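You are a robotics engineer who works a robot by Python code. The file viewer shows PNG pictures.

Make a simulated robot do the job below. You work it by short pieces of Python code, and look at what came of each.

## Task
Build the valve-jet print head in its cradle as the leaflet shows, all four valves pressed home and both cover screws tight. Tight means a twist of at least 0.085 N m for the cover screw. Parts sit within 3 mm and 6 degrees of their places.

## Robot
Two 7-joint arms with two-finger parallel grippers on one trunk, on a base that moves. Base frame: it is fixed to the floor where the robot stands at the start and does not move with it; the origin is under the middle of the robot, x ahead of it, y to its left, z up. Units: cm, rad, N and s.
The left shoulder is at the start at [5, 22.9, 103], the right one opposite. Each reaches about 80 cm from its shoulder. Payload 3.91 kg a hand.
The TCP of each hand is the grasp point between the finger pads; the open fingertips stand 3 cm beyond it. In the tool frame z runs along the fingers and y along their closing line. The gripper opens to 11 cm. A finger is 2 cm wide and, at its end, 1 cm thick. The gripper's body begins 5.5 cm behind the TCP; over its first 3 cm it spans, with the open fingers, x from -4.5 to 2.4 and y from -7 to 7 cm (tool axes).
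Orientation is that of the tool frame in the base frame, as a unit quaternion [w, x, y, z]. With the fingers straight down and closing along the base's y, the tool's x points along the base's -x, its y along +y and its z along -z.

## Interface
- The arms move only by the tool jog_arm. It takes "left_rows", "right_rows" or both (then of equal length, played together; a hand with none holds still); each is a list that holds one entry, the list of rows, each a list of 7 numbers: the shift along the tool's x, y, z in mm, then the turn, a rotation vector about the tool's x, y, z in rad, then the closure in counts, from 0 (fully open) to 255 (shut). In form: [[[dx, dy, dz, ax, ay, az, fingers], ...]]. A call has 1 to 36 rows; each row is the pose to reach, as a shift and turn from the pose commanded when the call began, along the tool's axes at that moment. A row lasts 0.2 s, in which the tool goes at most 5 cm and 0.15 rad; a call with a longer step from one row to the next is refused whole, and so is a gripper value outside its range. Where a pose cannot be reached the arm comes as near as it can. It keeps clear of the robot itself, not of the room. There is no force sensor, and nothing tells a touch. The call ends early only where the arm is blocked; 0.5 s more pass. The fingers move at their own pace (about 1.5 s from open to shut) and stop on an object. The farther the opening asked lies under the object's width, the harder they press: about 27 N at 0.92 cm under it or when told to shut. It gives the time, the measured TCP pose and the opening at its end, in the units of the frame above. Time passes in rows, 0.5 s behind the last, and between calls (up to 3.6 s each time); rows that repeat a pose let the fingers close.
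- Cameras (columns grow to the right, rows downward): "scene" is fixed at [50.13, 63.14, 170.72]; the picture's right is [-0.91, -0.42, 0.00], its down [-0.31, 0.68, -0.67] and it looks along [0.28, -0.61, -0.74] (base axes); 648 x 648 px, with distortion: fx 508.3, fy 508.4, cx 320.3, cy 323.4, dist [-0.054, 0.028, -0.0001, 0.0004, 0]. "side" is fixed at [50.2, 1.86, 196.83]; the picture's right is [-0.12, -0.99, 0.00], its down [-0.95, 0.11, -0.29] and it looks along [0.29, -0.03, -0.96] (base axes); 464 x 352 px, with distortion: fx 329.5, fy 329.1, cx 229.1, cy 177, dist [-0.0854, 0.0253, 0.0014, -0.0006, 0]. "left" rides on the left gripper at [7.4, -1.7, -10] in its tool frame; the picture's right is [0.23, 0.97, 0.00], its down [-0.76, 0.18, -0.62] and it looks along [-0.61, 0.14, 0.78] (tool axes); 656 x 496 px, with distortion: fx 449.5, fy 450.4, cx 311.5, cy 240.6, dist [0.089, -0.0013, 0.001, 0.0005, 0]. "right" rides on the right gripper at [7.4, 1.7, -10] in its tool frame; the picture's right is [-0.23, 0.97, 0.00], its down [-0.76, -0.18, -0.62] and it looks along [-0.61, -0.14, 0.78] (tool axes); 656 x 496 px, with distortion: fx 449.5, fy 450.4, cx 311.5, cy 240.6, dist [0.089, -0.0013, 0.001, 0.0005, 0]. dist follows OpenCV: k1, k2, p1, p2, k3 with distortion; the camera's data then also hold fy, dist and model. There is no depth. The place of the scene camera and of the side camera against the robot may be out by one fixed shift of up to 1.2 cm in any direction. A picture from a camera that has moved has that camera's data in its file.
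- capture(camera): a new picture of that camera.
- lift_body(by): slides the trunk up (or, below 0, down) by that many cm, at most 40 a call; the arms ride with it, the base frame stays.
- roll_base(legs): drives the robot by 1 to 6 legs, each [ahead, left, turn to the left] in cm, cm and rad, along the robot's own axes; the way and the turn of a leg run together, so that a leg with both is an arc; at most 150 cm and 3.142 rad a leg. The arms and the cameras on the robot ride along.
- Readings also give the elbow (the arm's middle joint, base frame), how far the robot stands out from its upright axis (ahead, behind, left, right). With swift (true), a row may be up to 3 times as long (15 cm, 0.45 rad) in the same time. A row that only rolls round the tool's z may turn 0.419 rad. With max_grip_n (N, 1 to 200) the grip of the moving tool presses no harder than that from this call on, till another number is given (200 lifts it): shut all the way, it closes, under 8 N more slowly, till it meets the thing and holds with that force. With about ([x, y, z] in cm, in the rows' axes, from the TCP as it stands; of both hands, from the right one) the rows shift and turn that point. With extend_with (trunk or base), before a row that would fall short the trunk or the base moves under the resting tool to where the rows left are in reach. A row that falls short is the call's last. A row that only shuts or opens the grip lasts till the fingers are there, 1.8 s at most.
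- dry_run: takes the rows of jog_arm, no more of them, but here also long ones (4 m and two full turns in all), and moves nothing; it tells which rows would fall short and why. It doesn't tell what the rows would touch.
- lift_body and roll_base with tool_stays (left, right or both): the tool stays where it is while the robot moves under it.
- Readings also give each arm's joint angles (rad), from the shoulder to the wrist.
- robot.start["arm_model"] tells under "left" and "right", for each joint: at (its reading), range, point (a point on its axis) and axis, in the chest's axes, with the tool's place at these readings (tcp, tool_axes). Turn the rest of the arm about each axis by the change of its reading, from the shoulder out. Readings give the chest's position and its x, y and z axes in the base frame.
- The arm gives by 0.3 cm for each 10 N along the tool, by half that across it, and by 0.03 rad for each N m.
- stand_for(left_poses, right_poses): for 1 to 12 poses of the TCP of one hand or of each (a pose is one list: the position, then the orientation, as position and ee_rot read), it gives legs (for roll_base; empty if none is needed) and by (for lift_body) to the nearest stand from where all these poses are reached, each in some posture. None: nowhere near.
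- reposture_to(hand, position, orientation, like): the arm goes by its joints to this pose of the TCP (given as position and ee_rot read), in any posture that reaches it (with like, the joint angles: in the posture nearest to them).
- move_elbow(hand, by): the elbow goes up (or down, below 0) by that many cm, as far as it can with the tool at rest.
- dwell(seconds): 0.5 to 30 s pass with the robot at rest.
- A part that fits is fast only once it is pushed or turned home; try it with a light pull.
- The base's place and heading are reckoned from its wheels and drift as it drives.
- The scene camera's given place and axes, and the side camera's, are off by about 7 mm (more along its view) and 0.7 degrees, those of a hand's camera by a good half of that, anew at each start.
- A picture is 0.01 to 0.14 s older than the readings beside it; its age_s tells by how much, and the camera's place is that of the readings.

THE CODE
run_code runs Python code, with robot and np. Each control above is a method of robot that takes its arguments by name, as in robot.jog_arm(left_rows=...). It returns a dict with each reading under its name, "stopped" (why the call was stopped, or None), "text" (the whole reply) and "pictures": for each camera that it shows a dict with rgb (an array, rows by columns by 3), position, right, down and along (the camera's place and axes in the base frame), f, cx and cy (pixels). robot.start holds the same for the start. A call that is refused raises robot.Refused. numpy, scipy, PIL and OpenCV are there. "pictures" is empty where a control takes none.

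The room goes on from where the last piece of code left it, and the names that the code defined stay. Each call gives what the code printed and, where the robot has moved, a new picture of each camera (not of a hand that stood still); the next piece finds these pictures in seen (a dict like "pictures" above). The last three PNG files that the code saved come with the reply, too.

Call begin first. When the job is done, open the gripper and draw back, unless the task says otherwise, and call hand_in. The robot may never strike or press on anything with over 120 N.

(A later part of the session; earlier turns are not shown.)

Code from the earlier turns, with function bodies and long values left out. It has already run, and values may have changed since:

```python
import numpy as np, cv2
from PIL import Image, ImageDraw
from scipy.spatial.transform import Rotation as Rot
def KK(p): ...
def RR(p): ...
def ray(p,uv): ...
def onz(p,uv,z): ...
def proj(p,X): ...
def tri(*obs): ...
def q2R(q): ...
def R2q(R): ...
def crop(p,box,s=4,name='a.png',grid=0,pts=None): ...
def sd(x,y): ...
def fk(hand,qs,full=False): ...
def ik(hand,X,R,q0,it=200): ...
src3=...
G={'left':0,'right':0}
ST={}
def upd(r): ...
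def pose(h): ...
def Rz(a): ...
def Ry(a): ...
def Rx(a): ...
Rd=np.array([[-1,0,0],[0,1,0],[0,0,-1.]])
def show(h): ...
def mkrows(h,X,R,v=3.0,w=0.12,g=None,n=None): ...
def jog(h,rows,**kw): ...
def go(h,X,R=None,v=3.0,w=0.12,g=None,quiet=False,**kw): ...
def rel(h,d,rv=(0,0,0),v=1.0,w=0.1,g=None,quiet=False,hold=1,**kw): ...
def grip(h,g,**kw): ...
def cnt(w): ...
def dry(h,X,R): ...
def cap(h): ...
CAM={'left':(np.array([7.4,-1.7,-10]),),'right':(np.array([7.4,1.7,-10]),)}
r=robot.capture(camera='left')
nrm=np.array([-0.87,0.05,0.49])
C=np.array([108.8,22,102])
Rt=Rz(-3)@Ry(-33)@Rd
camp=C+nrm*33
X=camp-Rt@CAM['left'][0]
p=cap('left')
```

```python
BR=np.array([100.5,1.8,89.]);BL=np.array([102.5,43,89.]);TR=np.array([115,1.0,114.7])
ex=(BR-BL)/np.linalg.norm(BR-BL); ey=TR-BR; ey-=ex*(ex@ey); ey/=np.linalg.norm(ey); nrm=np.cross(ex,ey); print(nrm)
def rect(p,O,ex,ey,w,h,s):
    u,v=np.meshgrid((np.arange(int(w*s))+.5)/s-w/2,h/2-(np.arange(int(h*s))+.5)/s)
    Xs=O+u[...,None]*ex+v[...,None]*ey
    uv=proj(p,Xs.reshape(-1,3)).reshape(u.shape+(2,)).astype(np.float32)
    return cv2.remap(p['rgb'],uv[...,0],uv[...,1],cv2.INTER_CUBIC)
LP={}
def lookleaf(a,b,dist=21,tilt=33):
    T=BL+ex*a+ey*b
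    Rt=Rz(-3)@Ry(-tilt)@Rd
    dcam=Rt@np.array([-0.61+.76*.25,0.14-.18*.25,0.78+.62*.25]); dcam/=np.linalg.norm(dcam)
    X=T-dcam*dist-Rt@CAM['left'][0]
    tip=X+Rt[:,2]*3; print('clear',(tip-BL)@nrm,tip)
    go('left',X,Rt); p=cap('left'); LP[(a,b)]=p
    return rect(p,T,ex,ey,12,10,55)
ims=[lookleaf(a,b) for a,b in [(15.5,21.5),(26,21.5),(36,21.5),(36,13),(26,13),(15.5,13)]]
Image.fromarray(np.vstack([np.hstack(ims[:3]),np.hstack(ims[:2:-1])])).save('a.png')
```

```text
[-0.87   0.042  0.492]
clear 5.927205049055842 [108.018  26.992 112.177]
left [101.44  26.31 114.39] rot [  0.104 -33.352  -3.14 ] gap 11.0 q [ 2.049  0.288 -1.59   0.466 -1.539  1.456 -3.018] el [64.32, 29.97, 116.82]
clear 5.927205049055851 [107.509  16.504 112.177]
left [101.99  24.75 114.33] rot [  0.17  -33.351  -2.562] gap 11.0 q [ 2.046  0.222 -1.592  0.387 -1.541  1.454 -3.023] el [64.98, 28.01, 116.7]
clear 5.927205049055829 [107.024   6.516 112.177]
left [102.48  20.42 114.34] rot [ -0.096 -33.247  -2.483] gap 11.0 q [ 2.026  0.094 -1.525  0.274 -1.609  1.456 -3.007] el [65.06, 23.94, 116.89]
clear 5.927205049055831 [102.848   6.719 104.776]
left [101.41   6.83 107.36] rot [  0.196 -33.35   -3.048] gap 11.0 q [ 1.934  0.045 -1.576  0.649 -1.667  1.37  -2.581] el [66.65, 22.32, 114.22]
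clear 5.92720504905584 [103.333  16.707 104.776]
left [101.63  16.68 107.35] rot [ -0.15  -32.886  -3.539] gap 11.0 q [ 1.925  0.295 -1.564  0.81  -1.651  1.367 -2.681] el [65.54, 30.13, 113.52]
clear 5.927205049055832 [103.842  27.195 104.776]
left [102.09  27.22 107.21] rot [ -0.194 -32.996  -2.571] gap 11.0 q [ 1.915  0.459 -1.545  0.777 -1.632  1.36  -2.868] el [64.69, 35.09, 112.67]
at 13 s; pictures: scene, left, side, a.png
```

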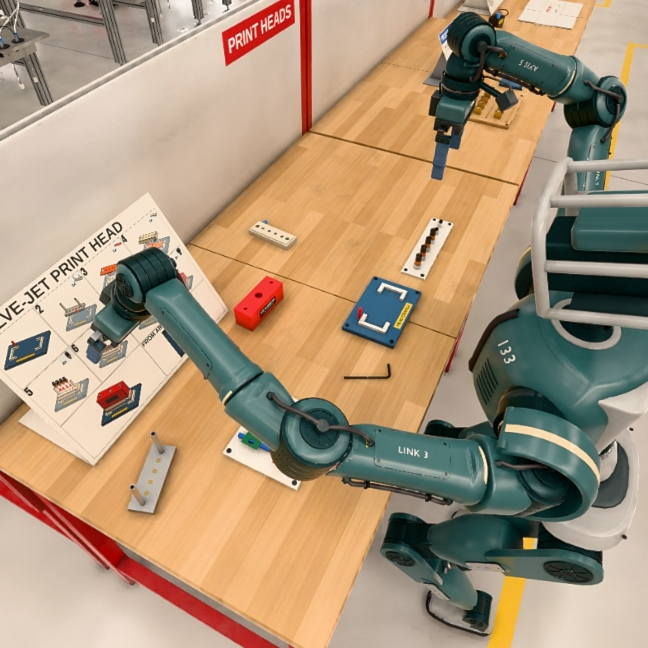

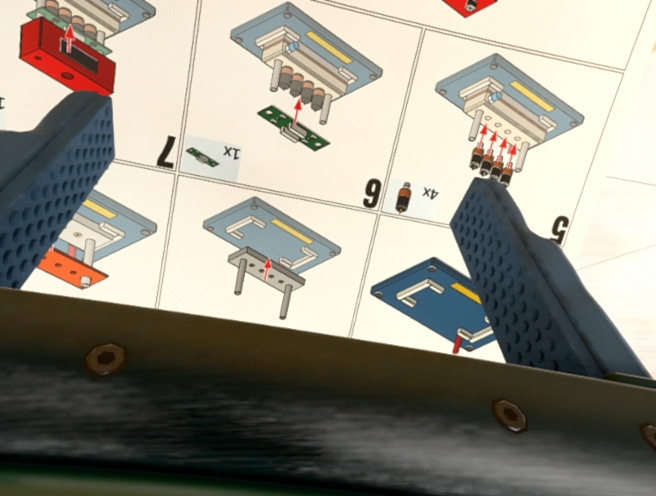

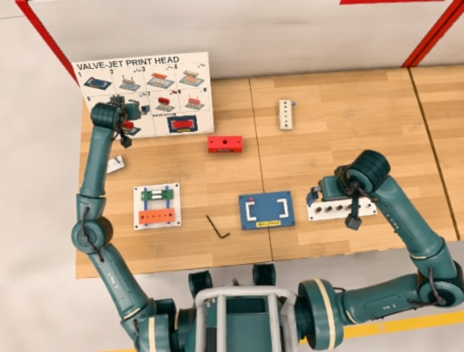

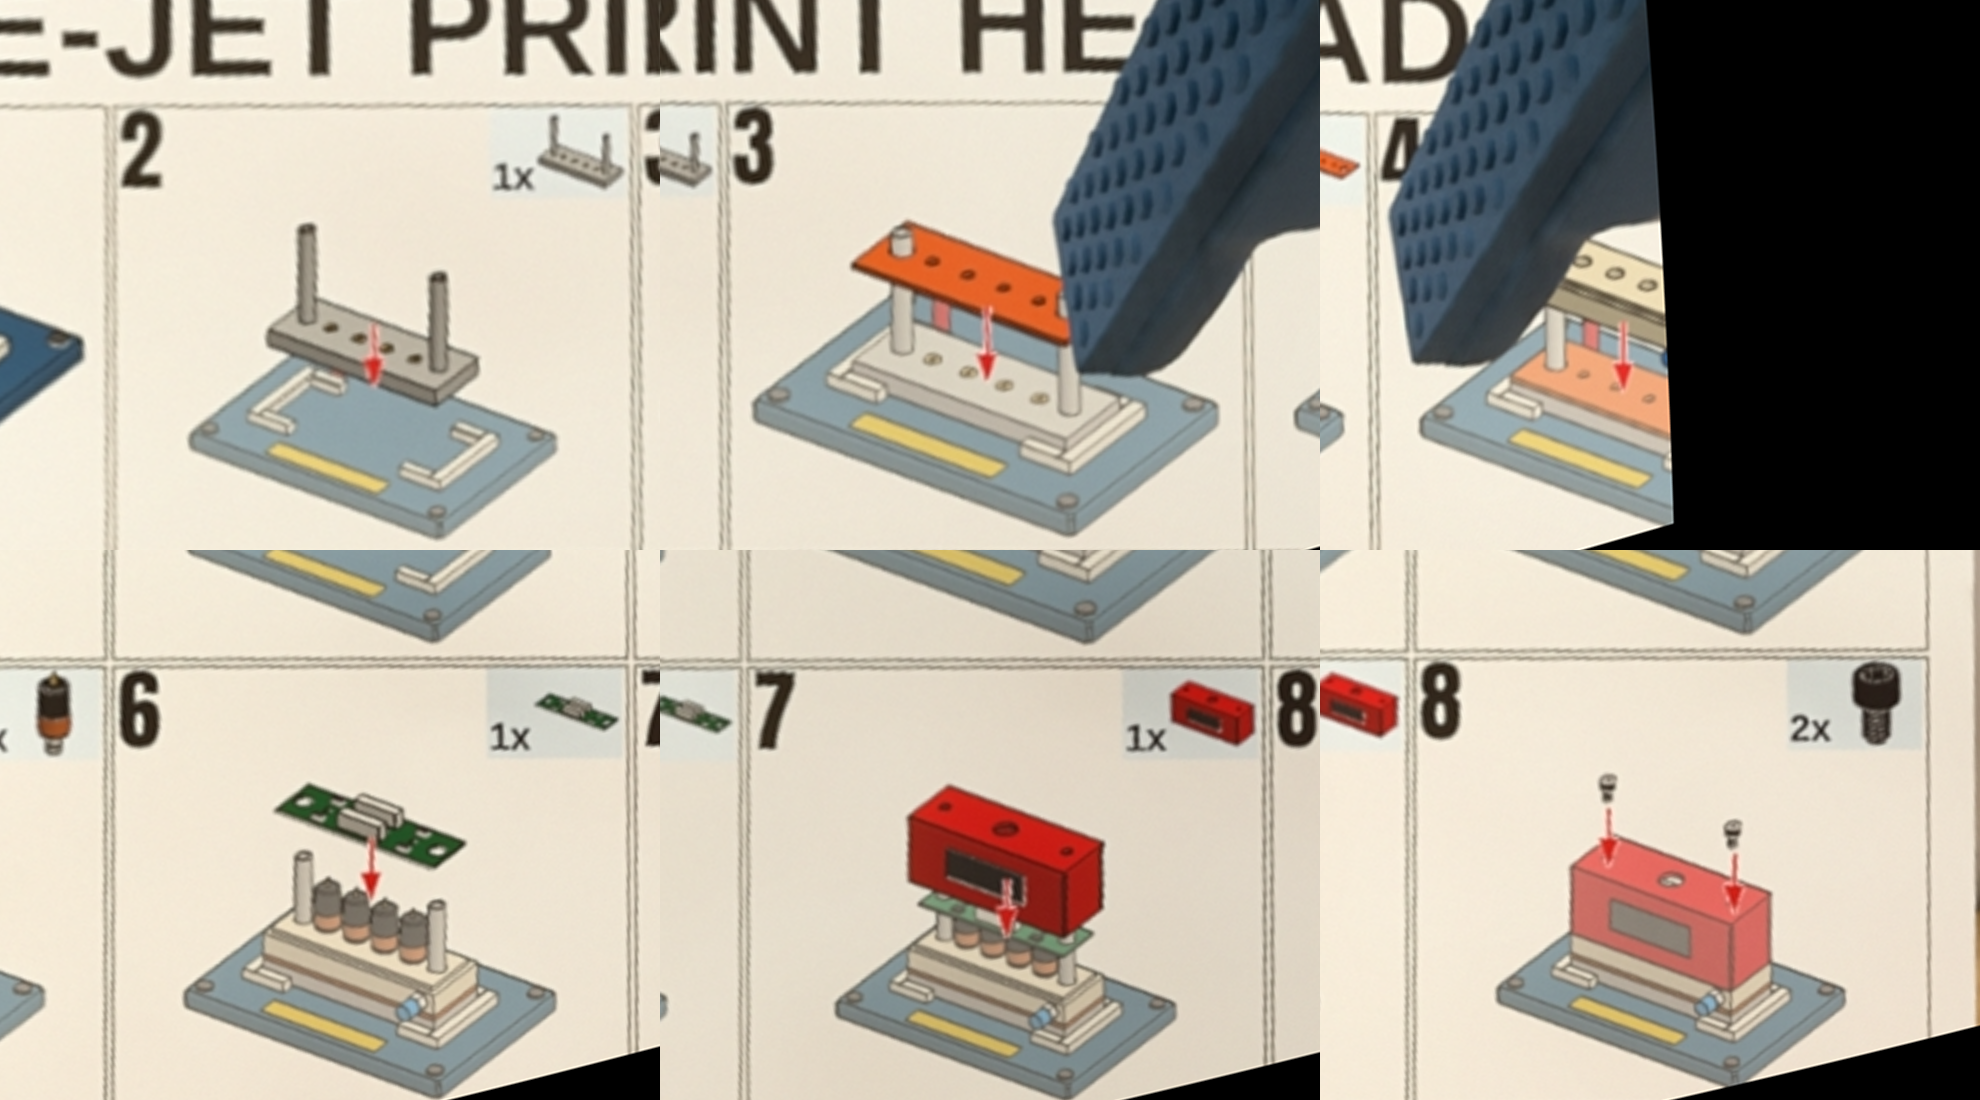

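```python
def upd(r):
    for k,v in r.items():
        if k not in('pictures','text'): ST[k]=v
    if r.get('stopped'): print('STOPPED:',r['stopped'])
    ex_=[l for l in r['text'].split('\n') if not l.startswith(('t:','left_','right_','trunk travel','robot x','stands out','chest','taken'))]
    if ex_: print('TEXT:',ex_)
    return r
i5=lookleaf(6.5,13,dist=24)
i9=lookleaf(11,5,dist=24,tilt=15)
i10=lookleaf(30,5,dist=23,tilt=15)
i4=rect(LP[(36,13)],BL+ex*36+ey*21.5,ex,ey,12,10,55)
Image.fromarray(np.vstack([np.hstack([i4,i5]),np.hstack([i9,i10])])).save('a.png')
```

```text
clear 8.910235071071199 [101.756  36.039 106.395]
TEXT: ['left hand out of reach, approached as far as the arm can: row 4 (row 4: joint 7 at its end (1 is at the shoulder); short by 1.0 cm and 0.017 rad)', "left joints allow a turn about the tool's z of: [0.0, -5.934]"]
left [100.1   35.31 108.75] rot [ -0.194 -32.996  -2.571] gap 11.0 q [ 1.941  0.597 -1.522  0.773 -1.609  1.398 -3.012] el [62.41, 39.0, 112.69]
clear 7.872871971682703 [ 99.815  31.62  101.233]
TEXT: ['left hand out of reach, approached as far as the arm can: row 1 (row 1: joint 7 at its end (1 is at the shoulder); short by 0.8 cm and 0.052 rad)', "left joints allow a turn about the tool's z of: [0.0, -5.934]"]
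left [100.12  34.58 107.84] rot [ -0.013 -30.018  -2.606] gap 11.0 q [ 1.936  0.572 -1.531  0.752 -1.604  1.436 -3.011] el [63.01, 38.14, 113.09]
clear 6.94511628457214 [ 99.527  12.701 100.462]
TEXT: ["left joints allow a turn about the tool's z of: [0.175, -5.76]"]
left [ 98.65  12.79 103.22] rot [  0.114 -14.702  -2.671] gap 11.0 q [ 1.883  0.075 -1.552  0.506 -1.553  1.627 -2.763] el [67.21, 23.63, 112.47]
at 17 s; pictures: scene, left, side, a.png
```

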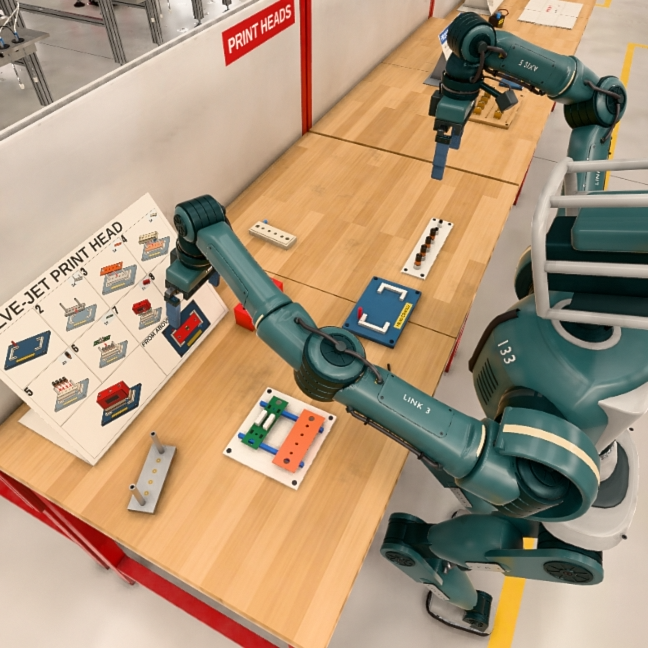

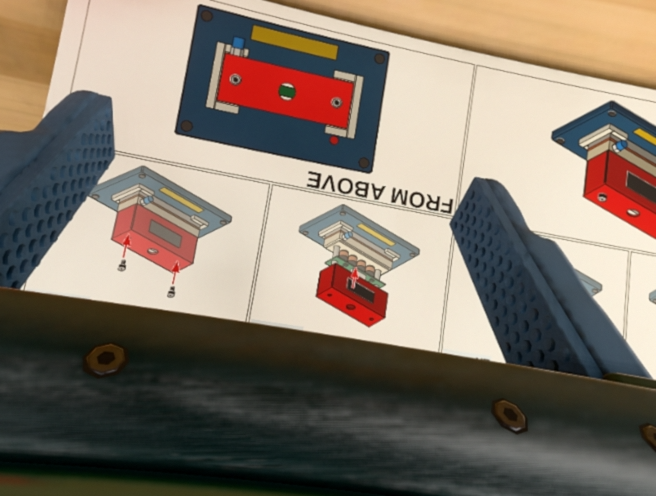

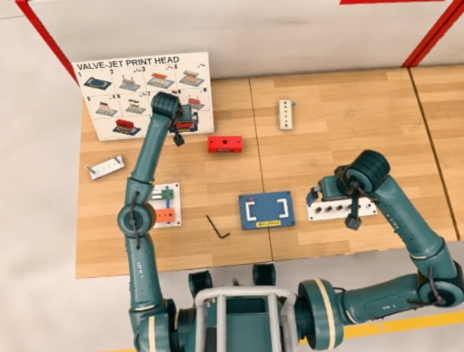

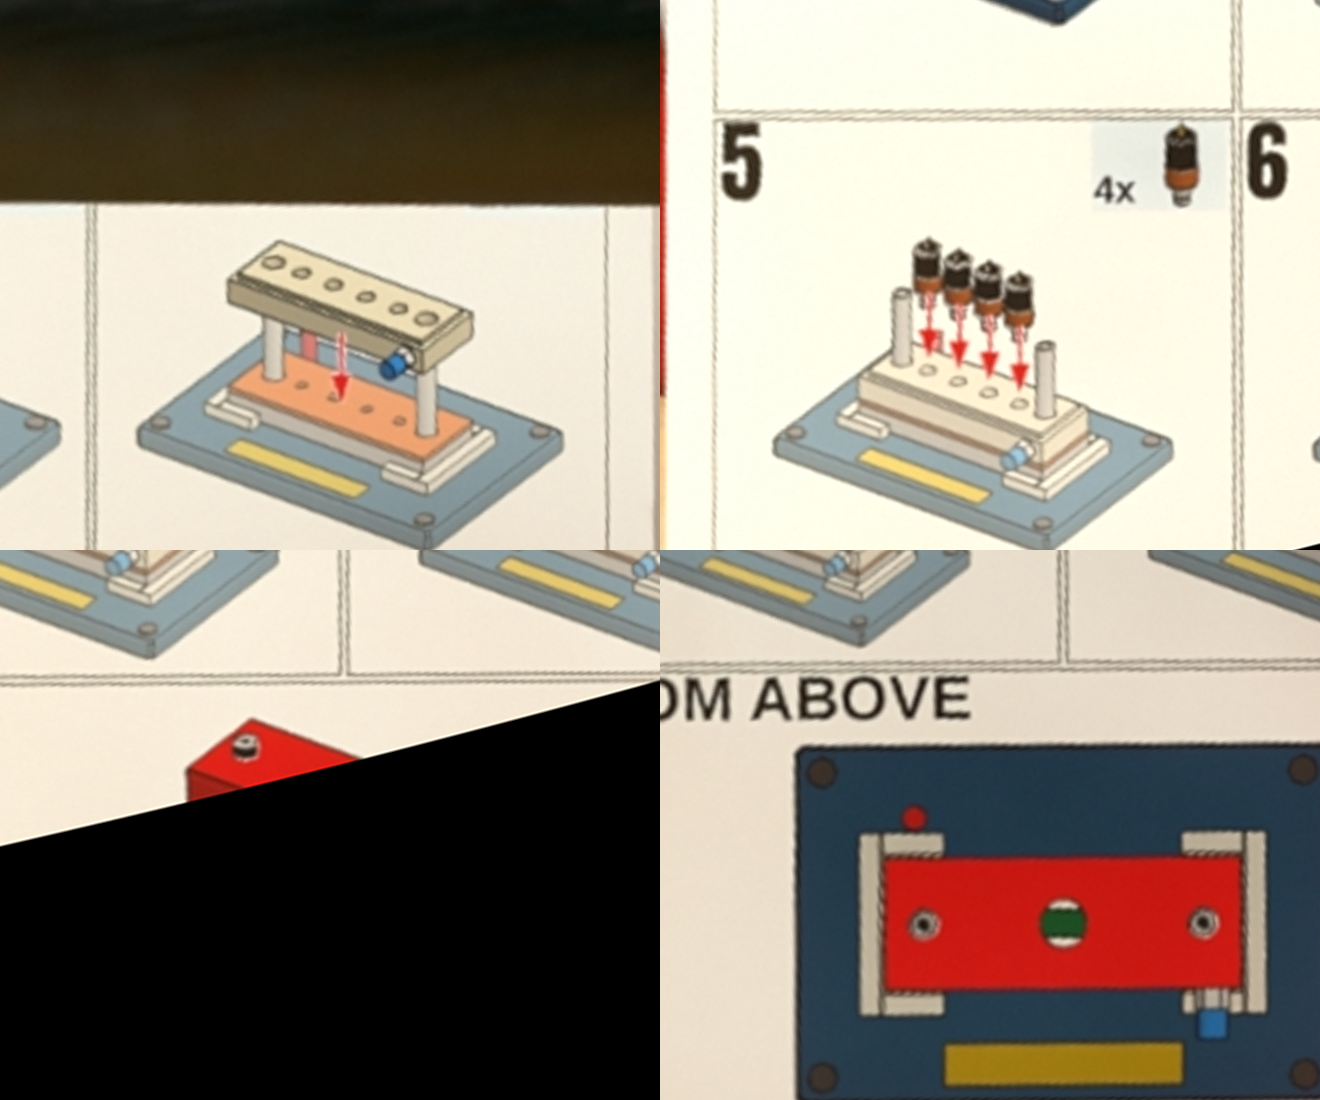

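```python
def upd(r):
    for k,v in r.items():
        if k not in('pictures','text'): ST[k]=v
    if r.get('stopped'): print('STOPPED:',r['stopped'])
    ex_=[l for l in r['text'].split('\n') if not l.startswith(('t:','left_','right_','trunk travel','robot x','stands out','chest','taken','left joints allow','right joints allow'))]
    ST['short']=bool(ex_) or bool(r.get('stopped'))
    if ex_: print('TEXT:',ex_)
    return r
def lookpose(h,T,yaw,dist,tilt=0,up=.25):
    Rt=Rz(yaw)@Ry(-tilt)@Rd
    s=1 if h=='left' else -1
    dcam=Rt@np.array([-0.61+.76*up,s*(0.14-.18*up),0.78+.62*up]); dcam/=np.linalg.norm(dcam)
    return np.array(T)-dcam*dist-Rt@CAM[h][0],Rt
go('right',[62,-48,118],Rd)
go('left',[85,15,110],Rz(10)@Rd)
TP=[]
for yaw,dist,tilt in [(10,24,0),(50,24,0),(90,24,0),(90,24,-20),(135,24,0),(180,24,0)]:
    X,Rt=lookpose('left',[76,23,89],yaw,dist,tilt)
    go('left',X,Rt,w=.14); TP.append(cap('left'))
def sheet(ims,nc=3,name='a.png',rows=(0,380),s=1):
    ims=[(i['rgb'][rows[0]:rows[1]] if isinstance(i,dict) else np.array(i)) for i in ims]
    while len(ims)%nc: ims.append(np.zeros_like(ims[0]))
    A=np.vstack([np.hstack(ims[i:i+nc]) for i in range(0,len(ims),nc)])
    im=Image.fromarray(A)
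    if s!=1: im=im.resize((int(im.width*s),int(im.height*s)),Image.BICUBIC)
    im.save(name)
sheet(TP)
```

```text
TEXT: ['right hand out of reach, approached as far as the arm can: row 7 (row 7: joint 6, 7 at its end (1 is at the shoulder); short by 0.6 cm and 0.0 rad)']
right [ 62.51 -44.46 118.19] rot [ 0.    -0.229 -0.115] gap 11.0 q [ 0.197  2.251  0.276  1.501 -0.859  2.019 -3.004] el [35.87, -46.48, 123.22]
left [ 84.99  14.94 109.93] rot [ 0.084 -0.353  9.984] gap 11.0 q [ 2.135  0.368 -1.689  1.065 -1.148  1.895 -2.239] el [62.8, 32.42, 118.31]
left [ 73.71  22.19 100.8 ] rot [ 0.01   0.114 10.098] gap 11.0 q [ 2.169  0.869 -1.782  1.847 -1.133  1.712 -2.005] el [55.55, 45.43, 114.73]
left [ 75.    20.87 100.84] rot [ 0.042  0.36  50.158] gap 11.0 q [ 2.231  0.798 -1.88   1.798 -1.091  1.648 -1.326] el [55.83, 44.17, 116.81]
left [ 76.46  20.53 100.82] rot [-0.162 -0.    89.919] gap 11.0 q [ 2.271  0.749 -1.963  1.744 -1.068  1.6   -0.679] el [56.24, 42.98, 118.03]
left [ 76.55  24.82 100.82] rot [ 0.024 20.284 89.675] gap 11.0 q [ 2.222  1.009 -1.927  1.717 -0.934  1.506 -0.894] el [52.3, 48.37, 113.47]
left [ 78.12  21.7  100.87] rot [ -0.212  -0.087 135.184] gap 11.0 q [ 2.327  0.712 -2.075  1.67  -1.026  1.566  0.023] el [55.89, 42.08, 119.46]
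left [ 78.34  23.53 100.79] rot [  -0.115   -0.344 -179.885] gap 11.0 q [ 2.375  0.728 -2.157  1.658 -1.002  1.545  0.74 ] el [55.08, 42.18, 119.86]
at 30 s; pictures: scene, right, left, side, a.png
```

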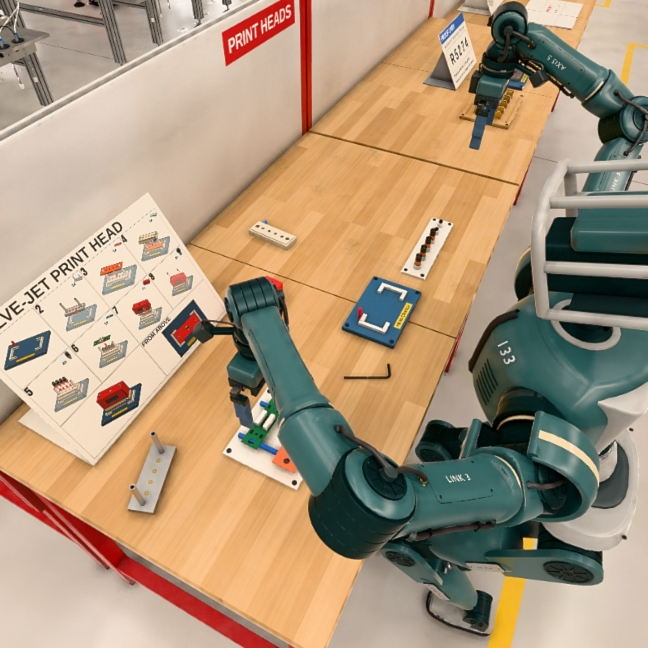

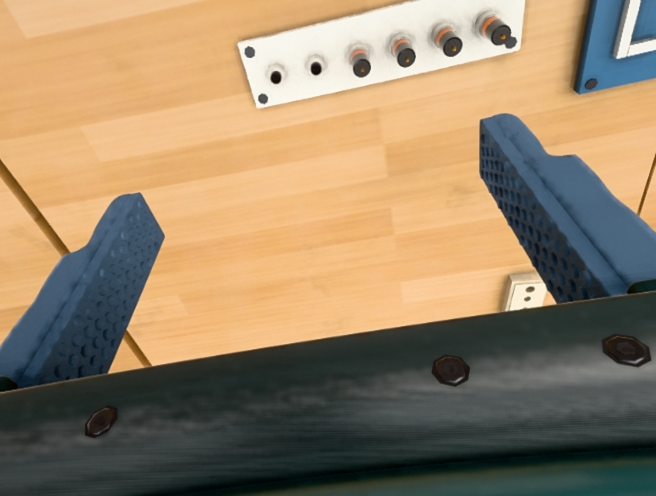

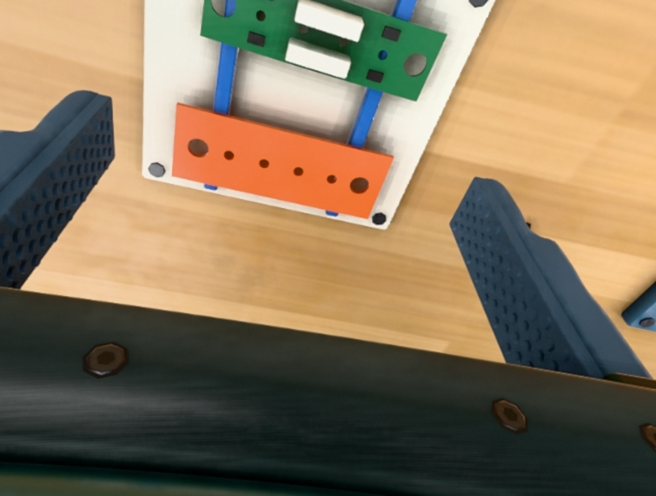

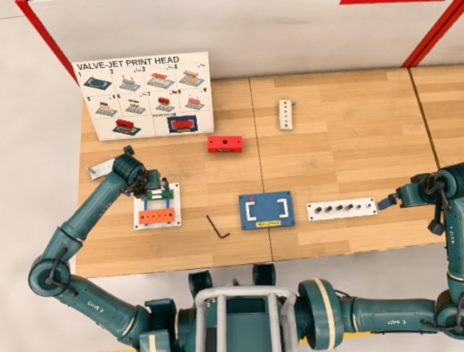

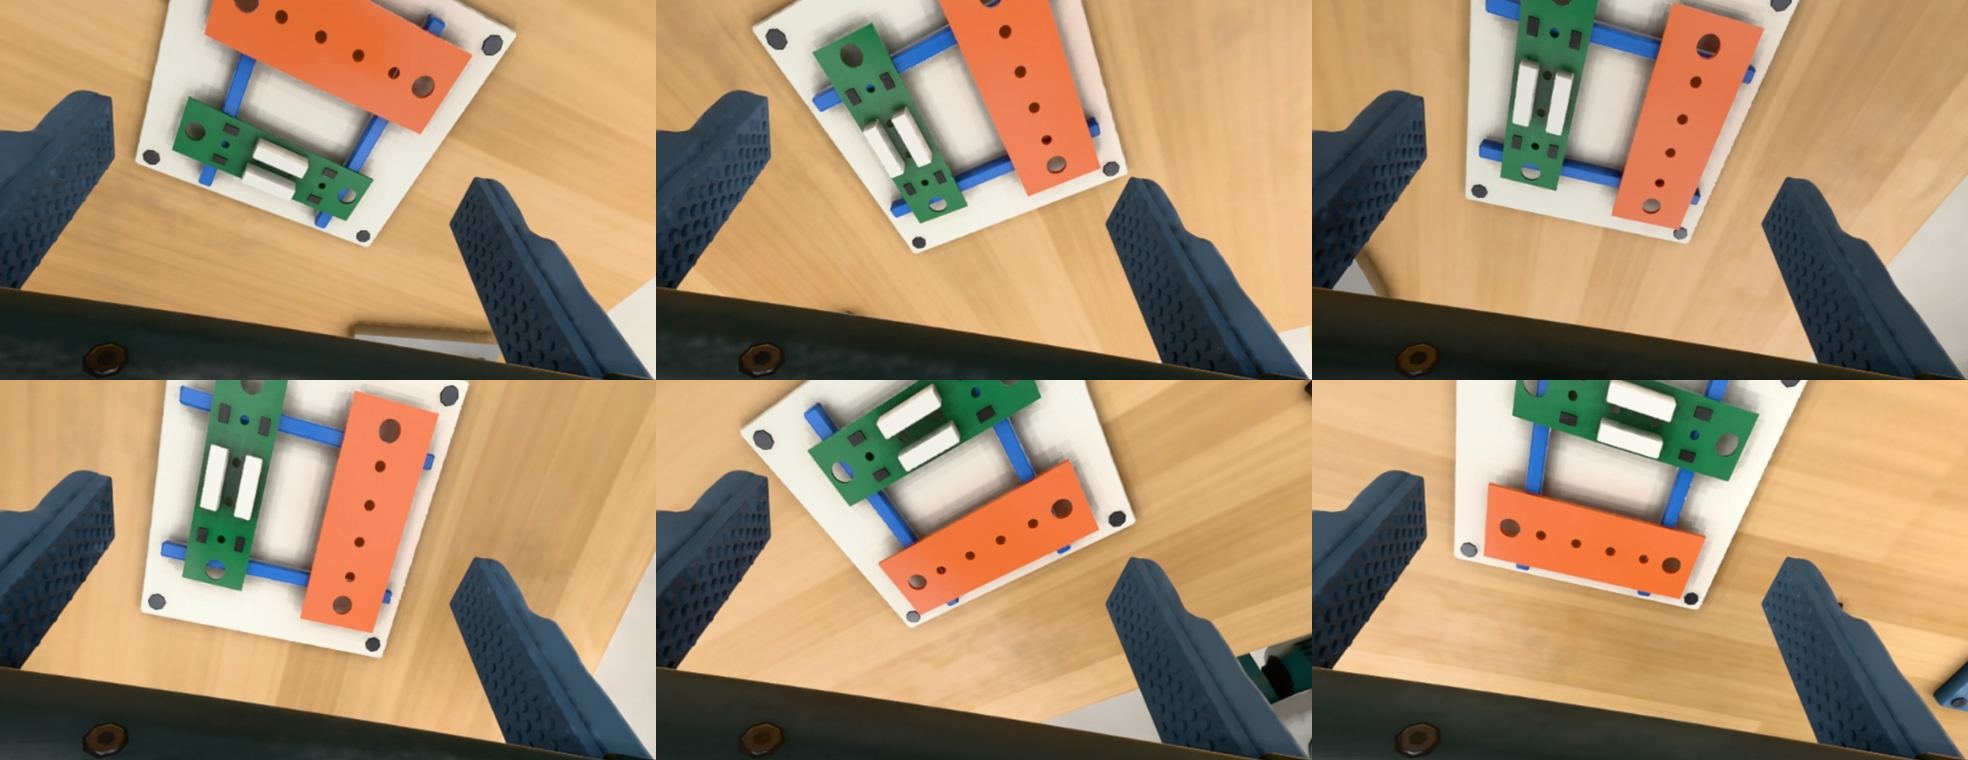

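```python
src4=r'''
from scipy.optimize import least_squares
from scipy import ndimage as ndi
def blob(p,uv,r=14,ch=None,dark=True):
    im=p['rgb'].astype(float); g=im.mean(2) if ch is None else (ch(im) if callable(ch) else im[...,ch])
    if not dark: g=-g
    k=4; u,v=int(round(uv[0])),int(round(uv[1])); x0,y0=max(u-r,0),max(v-r,0)
    w=cv2.resize(g[y0:v+r+1,x0:u+r+1],None,fx=k,fy=k,interpolation=cv2.INTER_CUBIC)
    cu,cv_=int((u-x0+.5)*k),int((v-y0+.5)*k)
    lo=np.median(w[cv_-4:cv_+5,cu-4:cu+5]); hi=np.percentile(w,70)
    lab,n=ndi.label(w<(lo+hi)/2); m=lab==lab[cv_,cu]
    if lab[cv_,cu]==0: return np.array(uv,float)
    m=ndi.binary_fill_holes(m); yy,xx=np.nonzero(m)
    return np.array([(xx.mean()+.5)/k-.5+x0,(yy.mean()+.5)/k-.5+y0])
def nomcam(h):
    p=robot.start['pictures'][h]; X=np.array(robot.start[h+'_position']); R=q2R(robot.start[h+'_ee_rot'])
    return CAM[h][0].astype(float), RR(p)@R
HE={h:np.zeros(6) for h in('left','right')}
def fix(p,he=None,dp=None):
    h=p['hand']; he=HE[h] if he is None else he
    X,R=p['tcp']; c,Rc=nomcam(h)
    if dp is not None: X=X+dp[:3]; R=Rot.from_rotvec(dp[3:]).as_matrix()@R
    M=Rot.from_rotvec(he[3:]).as_matrix()@Rc@R.T
    o=dict(p); o['position']=X+R@(c+he[:3]); o['right'],o['down'],o['along']=M
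    return o
def cap(h):
    r=robot.capture(camera=h); p=r['pictures'][h]
    if h in('left','right'):
        p['tcp']=pose(h); p['hand']=h; p['raw']=(p['position'],RR(p)); p['q']=np.array(ST[h+'_joint angles']); p=fix(p)
    return p
def bundle(pics,obs,hand,fit_he=True,sp=0.04,sr=0.002,su=0.5):
    names=sorted({n for o in obs for n in o if sum(n in oo for oo in obs)>=2})
    X0=np.array([tri(*[(fix(p),o[n]) for p,o in zip(pics,obs) if n in o])[0] for n in names])
    N=len(pics)
    def f(x):
        he=x[:6] if fit_he else HE[hand]; dp=x[6:6+6*N].reshape(N,6); Xs=x[6+6*N:].reshape(-1,3); r=[]
        for i,(p,o) in enumerate(zip(pics,obs)):
            ns=[n for n in o if n in names]
            if ns: r.append(((proj(fix(p,he,dp[i]),Xs[[names.index(n) for n in ns]])-np.array([o[n] for n in ns]).squeeze())/su).ravel())
        r.append((dp/np.array([sp]*3+[sr]*3)).ravel()); r.append(x[:6]/np.array([.4]*3+[.008]*3))
        return np.concatenate(r)
    s=least_squares(f,np.r_[HE[hand],np.zeros(6*N),X0.ravel()],loss='soft_l1',x_scale='jac')
    he=s.x[:6]; dp=s.x[6:6+6*N].reshape(N,6); Xs=s.x[6+6*N:].reshape(-1,3)
    C=np.linalg.inv(s.jac.T@s.jac)
    print('rms px',np.sqrt(np.mean(s.fun[:-6*N-6]**2))*su,'he',he[:3],np.degrees(he[3:]),'sd',np.sqrt(np.diag(C))[:3]); print('dp',np.c_[dp[:,:3],np.degrees(dp[:,3:])])
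    return he,dict(zip(names,Xs))
'''
exec(src4); open('h4.py','w').write(src4)
for p in TP:
    X,R=p['tcp']; print(R.T@(p['position']-X), np.degrees(Rot.from_matrix(RR(p)@R@nomcam('left')[1].T).as_rotvec()))
ob=[dict(g5=(423,87),g4=(394,73),g3=(358,55),g2=(320,37),g1=(281,17),B=(492,45),C=(152,157),D=(363,236),p1=(225,145),p4=(321,186)),
dict(C=(121,39),D=(263,243),B=(455,169),g4=(390,140),g3=(378,107),g2=(364,72),g1=(349,31),p1=(214,89),p4=(268,183)),
dict(D=(167,191),B=(368,233),g4=(347,183),g3=(358,153),g2=(370,119),g1=(383,82),g0=(396,45),p1=(242,33),p4=(223,146)),
dict(A=(449,16),B=(373,264),D=(157,221),g0=(389,50),g1=(380,86),g2=(369,125),g3=(359,162),g4=(350,197),g5=(342,225),p1=(244,40),p4=(221,159)),
dict(D=(108,60),B=(257,236),A=(461,139),g5=(261,202),g4=(285,190),g3=(314,175),g2=(344,160),g1=(377,143),g0=(406,128),p4=(213,76),p1=(320,12)),
dict(B=(157,170),A=(379,218),g5=(198,148),g4=(229,155),g3=(264,164),g2=(298,171),g1=(331,179),g0=(359,185),p4=(261,15),p1=(383,55))]
obT=[]
for p,o in zip(TP,ob):
    d={}
    for n,uv in o.items():
        b=blob(p,uv,r=(9 if n in('p1','p4') else 16),ch=(1 if n[0]=='p' else 0))
        d[n]=b if np.linalg.norm(b-uv)<1.8 else np.array(uv,float)
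    obT.append(d)
he,PT=bundle(TP,obT,'left')
for n,v in PT.items(): print(n,v)
```

```text
[  7.152  -1.663 -10.026] [-0.228 -0.057  0.025]
[  7.467  -1.703 -10.045] [ 0.003 -0.018  0.028]
[ 7.338 -1.688 -9.905] [-0.124 -0.142 -0.013]
[  7.345  -1.725 -10.037] [-0.113 -0.034  0.253]
[ 7.209 -1.591 -9.975] [-0.103 -0.028  0.126]
[ 7.294 -1.725 -9.88 ] [ 0.018 -0.152  0.15 ]
rms px 0.08318076720191506 he [-0.207  0.51  -0.108] [ 0.068 -0.034  0.038] sd [0.197 0.099 0.393]
dp [[ 0.077  0.     0.015  0.004 -0.072 -0.066]
 [-0.031 -0.038  0.005 -0.031  0.031 -0.003]
 [-0.015  0.014 -0.023 -0.023  0.023 -0.022]
 [ 0.011  0.006  0.018  0.024 -0.017  0.041]
 [-0.028 -0.016 -0.003 -0.03   0.052  0.027]
 [ 0.017  0.027 -0.014  0.053 -0.033  0.026]]
A [69.303 16.417 86.555]
B [69.689 30.823 86.582]
C [82.741 16.086 86.57 ]
D [83.08  30.479 86.597]
g0 [72.214 18.781 87.78 ]
g1 [72.268 20.509 87.823]
g2 [72.321 22.538 87.823]
g3 [72.372 24.565 87.821]
g4 [72.424 26.592 87.825]
g5 [72.463 28.321 87.801]
p1 [79.544 19.881 87.776]
p4 [79.876 25.939 87.746]
at 30 s; pictures: none, as the robot has not moved
```

```python
HE['left']=he.copy()
views=[([80,23,108],Rz(180)@Rd),([73,23,104],Rz(180)@Ry(-0)@Rd),([82,23,100],Rz(180)@Ry(-30)@Rd),([76,30,100],Rz(135)@Rx(25)@Rd),
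([76,17,99],Rz(90)@Ry(-35)@Rd),([76,17,110],Rz(90)@Rd),([70,19,102],Rz(90)@Rd),([80,19,102],Rz(90)@Rd),([76,26,101],Rz(90)@Ry(25)@Rd),([77,20,97],Rz(90)@Rd),([72,20,101],Rz(90)@Rx(-25)@Rd),([70,22,100],Rz(30)@Ry(-30)@Rd)]
TP2=[]
for X,Rt in views:
    go('left',X,Rt,w=.14,quiet=True); 
    if ST['short']: show('left')
    upd(robot.dwell(seconds=0.5)); TP2.append(cap('left'))
sheet(TP2,nc=4,s=.75)
```

```text
at 54 s; pictures: scene, left, side, a.png
```

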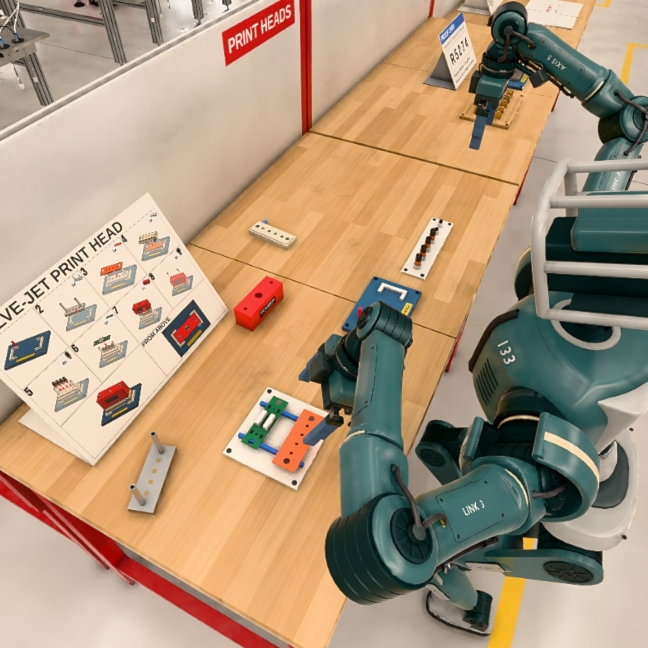

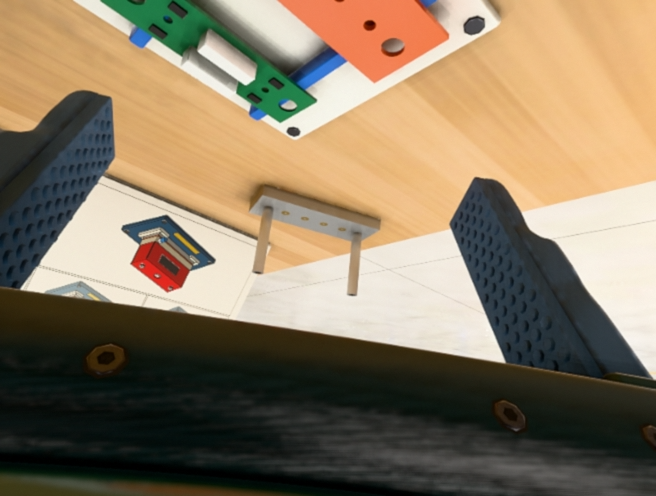

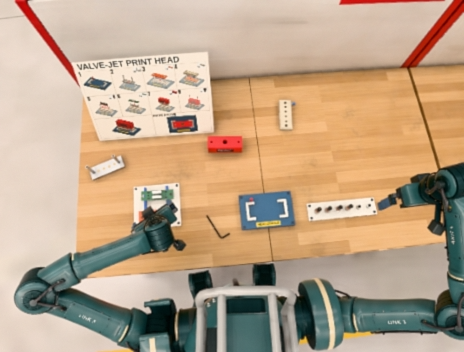

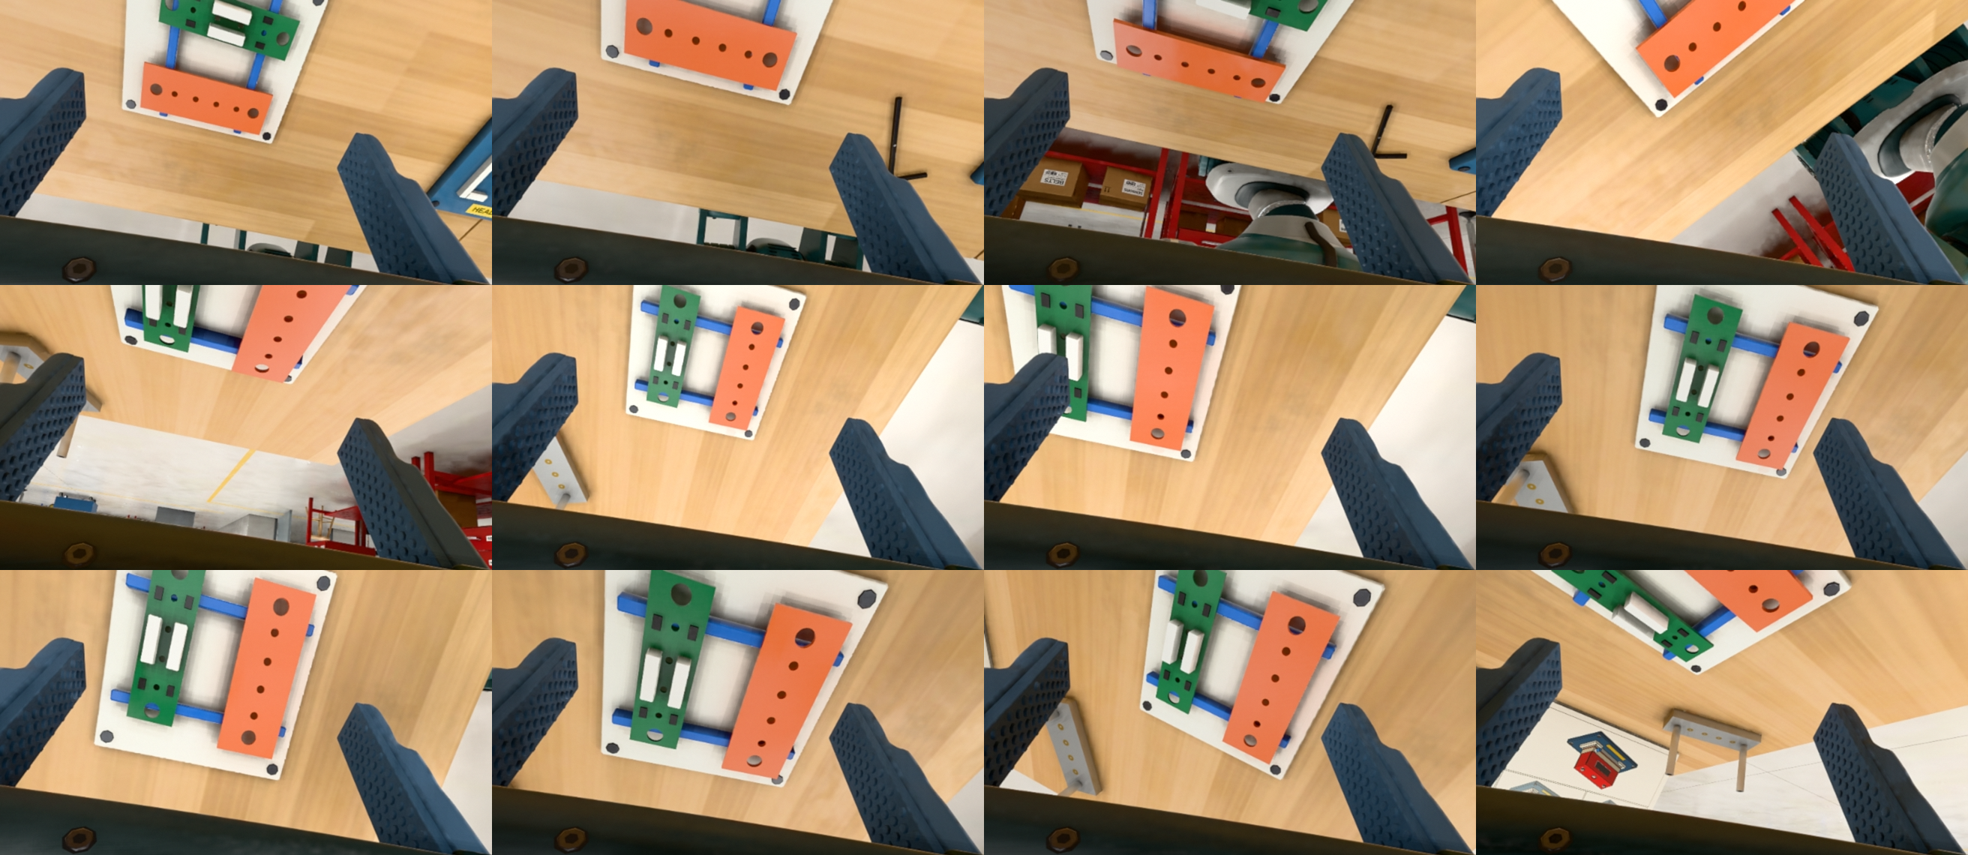

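```python
def findblob(p,uv,ch,R=14,rad=5):
    im=p['rgb'].astype(np.float32)[...,ch]
    dog=cv2.GaussianBlur(im,(0,0),rad*.6)-cv2.GaussianBlur(im,(0,0),rad*1.3)
    u,v=int(uv[0]),int(uv[1])
    if not(8<u<648 and 8<v<290): return None
    x0,y0=max(u-R,0),max(v-R,0); w=dog[y0:v+R+1,x0:u+R+1]; j,i=np.unravel_index(w.argmin(),w.shape)
    if w.min()>-12: return None
    b=blob(p,(x0+i,y0+j),r=int(rad*2+4),ch=ch)
    return b if np.linalg.norm(b-[x0+i,y0+j])<3 and b[1]>rad+3 else None
def autoobs(p,PT,names,R=12):
    d={}
    for n in names:
        uv=proj(fix(p),PT[n]); dist=np.linalg.norm(PT[n]-fix(p)['position'])
        if n[0]=='g': b=findblob(p,uv,0,R,rad=450*.25/dist)
        else: b=findblob(p,uv,0,R,rad=450*.45/dist)
        if b is not None: d[n]=b
    return d
names=['A','B','C','D','g1','g2','g3','g4']
ob2=[autoobs(p,PT,names) for p in TP2]
for p,o in zip(TP2,ob2): print({n:(o[n]-proj(fix(p),PT[n])).round(1).tolist() for n in o})
he,PT2=bundle(TP+TP2,obT+ob2,'left')
for n,v in PT2.items(): print(n,v)
```

```text
{'A': [-0.7, 2.4], 'B': [0.2, 3.0], 'g1': [-0.8, 2.8], 'g2': [-0.7, 2.9], 'g3': [-0.6, 3.0], 'g4': [-0.3, 3.0]}
{'A': [0.2, -0.3], 'B': [-0.7, -0.6], 'g1': [0.0, -0.5], 'g2': [-0.1, -0.6], 'g3': [-0.2, -0.6], 'g4': [-0.4, -0.8]}
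{'A': [-0.4, 1.1], 'B': [-0.0, 0.7], 'g1': [-0.4, 0.9], 'g2': [-0.3, 1.0], 'g3': [-0.4, 1.0], 'g4': [-0.3, 1.0]}
{'B': [-1.9, -0.7], 'g3': [-2.1, -0.9], 'g4': [-2.2, -0.9]}
{'B': [4.8, 1.2], 'D': [1.9, 0.5], 'g1': [2.5, 0.6], 'g2': [2.3, 0.6], 'g3': [2.1, 0.7], 'g4': [2.0, 0.5]}
{'A': [-1.0, 2.5], 'B': [-0.5, 1.1], 'D': [-0.1, 1.3], 'g1': [-0.6, 1.9], 'g2': [-0.5, 1.8], 'g3': [-0.5, 1.6], 'g4': [-0.6, 1.4]}
{'B': [-1.1, 1.3], 'g1': [-1.6, 1.8], 'g2': [-1.4, 1.7], 'g3': [-1.3, 1.7], 'g4': [-1.2, 1.4]}
{'A': [-0.1, 0.8], 'B': [0.2, 1.1], 'D': [0.1, 0.7], 'g1': [0.0, 0.6], 'g2': [0.0, 0.6], 'g3': [0.1, 0.6], 'g4': [-0.0, 0.5]}
{'A': [0.1, -0.4], 'B': [0.3, -0.2], 'D': [0.5, -0.1], 'g1': [0.2, 0.0], 'g2': [0.2, -0.1], 'g3': [0.3, -0.0], 'g4': [0.2, -0.2]}
{'A': [0.1, 2.1], 'B': [0.9, 2.4], 'D': [-0.0, 1.8], 'g1': [0.1, 1.9], 'g2': [0.2, 1.8], 'g3': [0.1, 1.9], 'g4': [0.1, 1.6]}
{'A': [-0.1, -0.1], 'B': [0.2, 0.1], 'D': [0.1, 0.2], 'g1': [0.4, -0.2], 'g2': [0.4, -0.1], 'g3': [0.2, 0.0], 'g4': [0.4, 0.0]}
{'B': [-1.7, -3.6], 'D': [-2.2, -2.2], 'g4': [-2.3, -3.8]}
rms px 0.21933647467503853 he [-0.345  0.57   0.154] [-0.083  0.005 -0.081] sd [0.066 0.058 0.098]
dp [[ 0.079 -0.024  0.019 -0.038 -0.098 -0.052]
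 [-0.024 -0.044  0.011 -0.025  0.019  0.   ]
 [-0.017  0.024 -0.014  0.004  0.035 -0.023]
 [ 0.007  0.023  0.021  0.065 -0.006  0.047]
 [-0.048 -0.002  0.007 -0.002  0.119  0.016]
 [-0.016  0.035  0.005  0.045  0.055  0.025]
 [ 0.06   0.004 -0.009  0.009 -0.209 -0.031]
 [-0.024  0.005 -0.016  0.011  0.044  0.02 ]
 [ 0.018  0.006 -0.013  0.022 -0.033 -0.008]
 [-0.023 -0.049  0.022 -0.066  0.059  0.014]
 [ 0.078 -0.002 -0.024 -0.038 -0.147 -0.094]
 [ 0.001 -0.032 -0.008 -0.102 -0.     0.041]
 [ 0.004 -0.034 -0.01  -0.06  -0.002 -0.018]
 [-0.023  0.003 -0.007 -0.025  0.03   0.004]
 [ 0.011  0.022  0.008  0.056 -0.02  -0.027]
 [ 0.001 -0.029 -0.018 -0.085 -0.028 -0.022]
 [-0.007  0.023  0.003  0.018  0.035  0.02 ]
 [ 0.005  0.077  0.029  0.124 -0.033  0.044]]
A [69.353 16.488 86.594]
B [69.744 30.731 86.577]
C [82.631 16.137 86.545]
D [82.988 30.366 86.571]
g0 [72.221 18.82  87.775]
g1 [72.278 20.529 87.819]
g2 [72.335 22.533 87.818]
g3 [72.389 24.539 87.811]
g4 [72.443 26.544 87.801]
g5 [72.486 28.251 87.783]
p1 [79.468 19.893 87.764]
p4 [79.808 25.882 87.721]
at 54 s; pictures: none, as the robot has not moved
```

```python
HE['left']=he.copy(); PT=PT2
go('left',[78,30,104],Rz(90)@Rd)
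def tproj(p,pts):
    X,R=p['tcp']; return proj(fix(p),X+np.array(pts,float)@R.T)
ims=[]
for g in (0,160,255):
    grip('left',g); p=cap('left'); w=ST['left_finger_gap']/2
    pts=[[x,y,z] for x in(-1,1) for y in(-w,w) for z in(3,2,0)]
    ims.append(crop(p,(0,40,656,330),2.4,None,pts=tproj(p,pts)))
sheet(ims,nc=1)
grip('left',0)
```

```text
left [ 77.94  30.15 104.11] rot [ 0.487 -0.161 89.675] gap 11.0 q [ 2.356  0.876 -2.042  1.583 -1.091  1.737 -0.955] el [53.22, 45.7, 117.19]
left gap 11.0
left gap 4.16
left gap 0.05
left gap 11.04
at 63 s; pictures: scene, left, side
```

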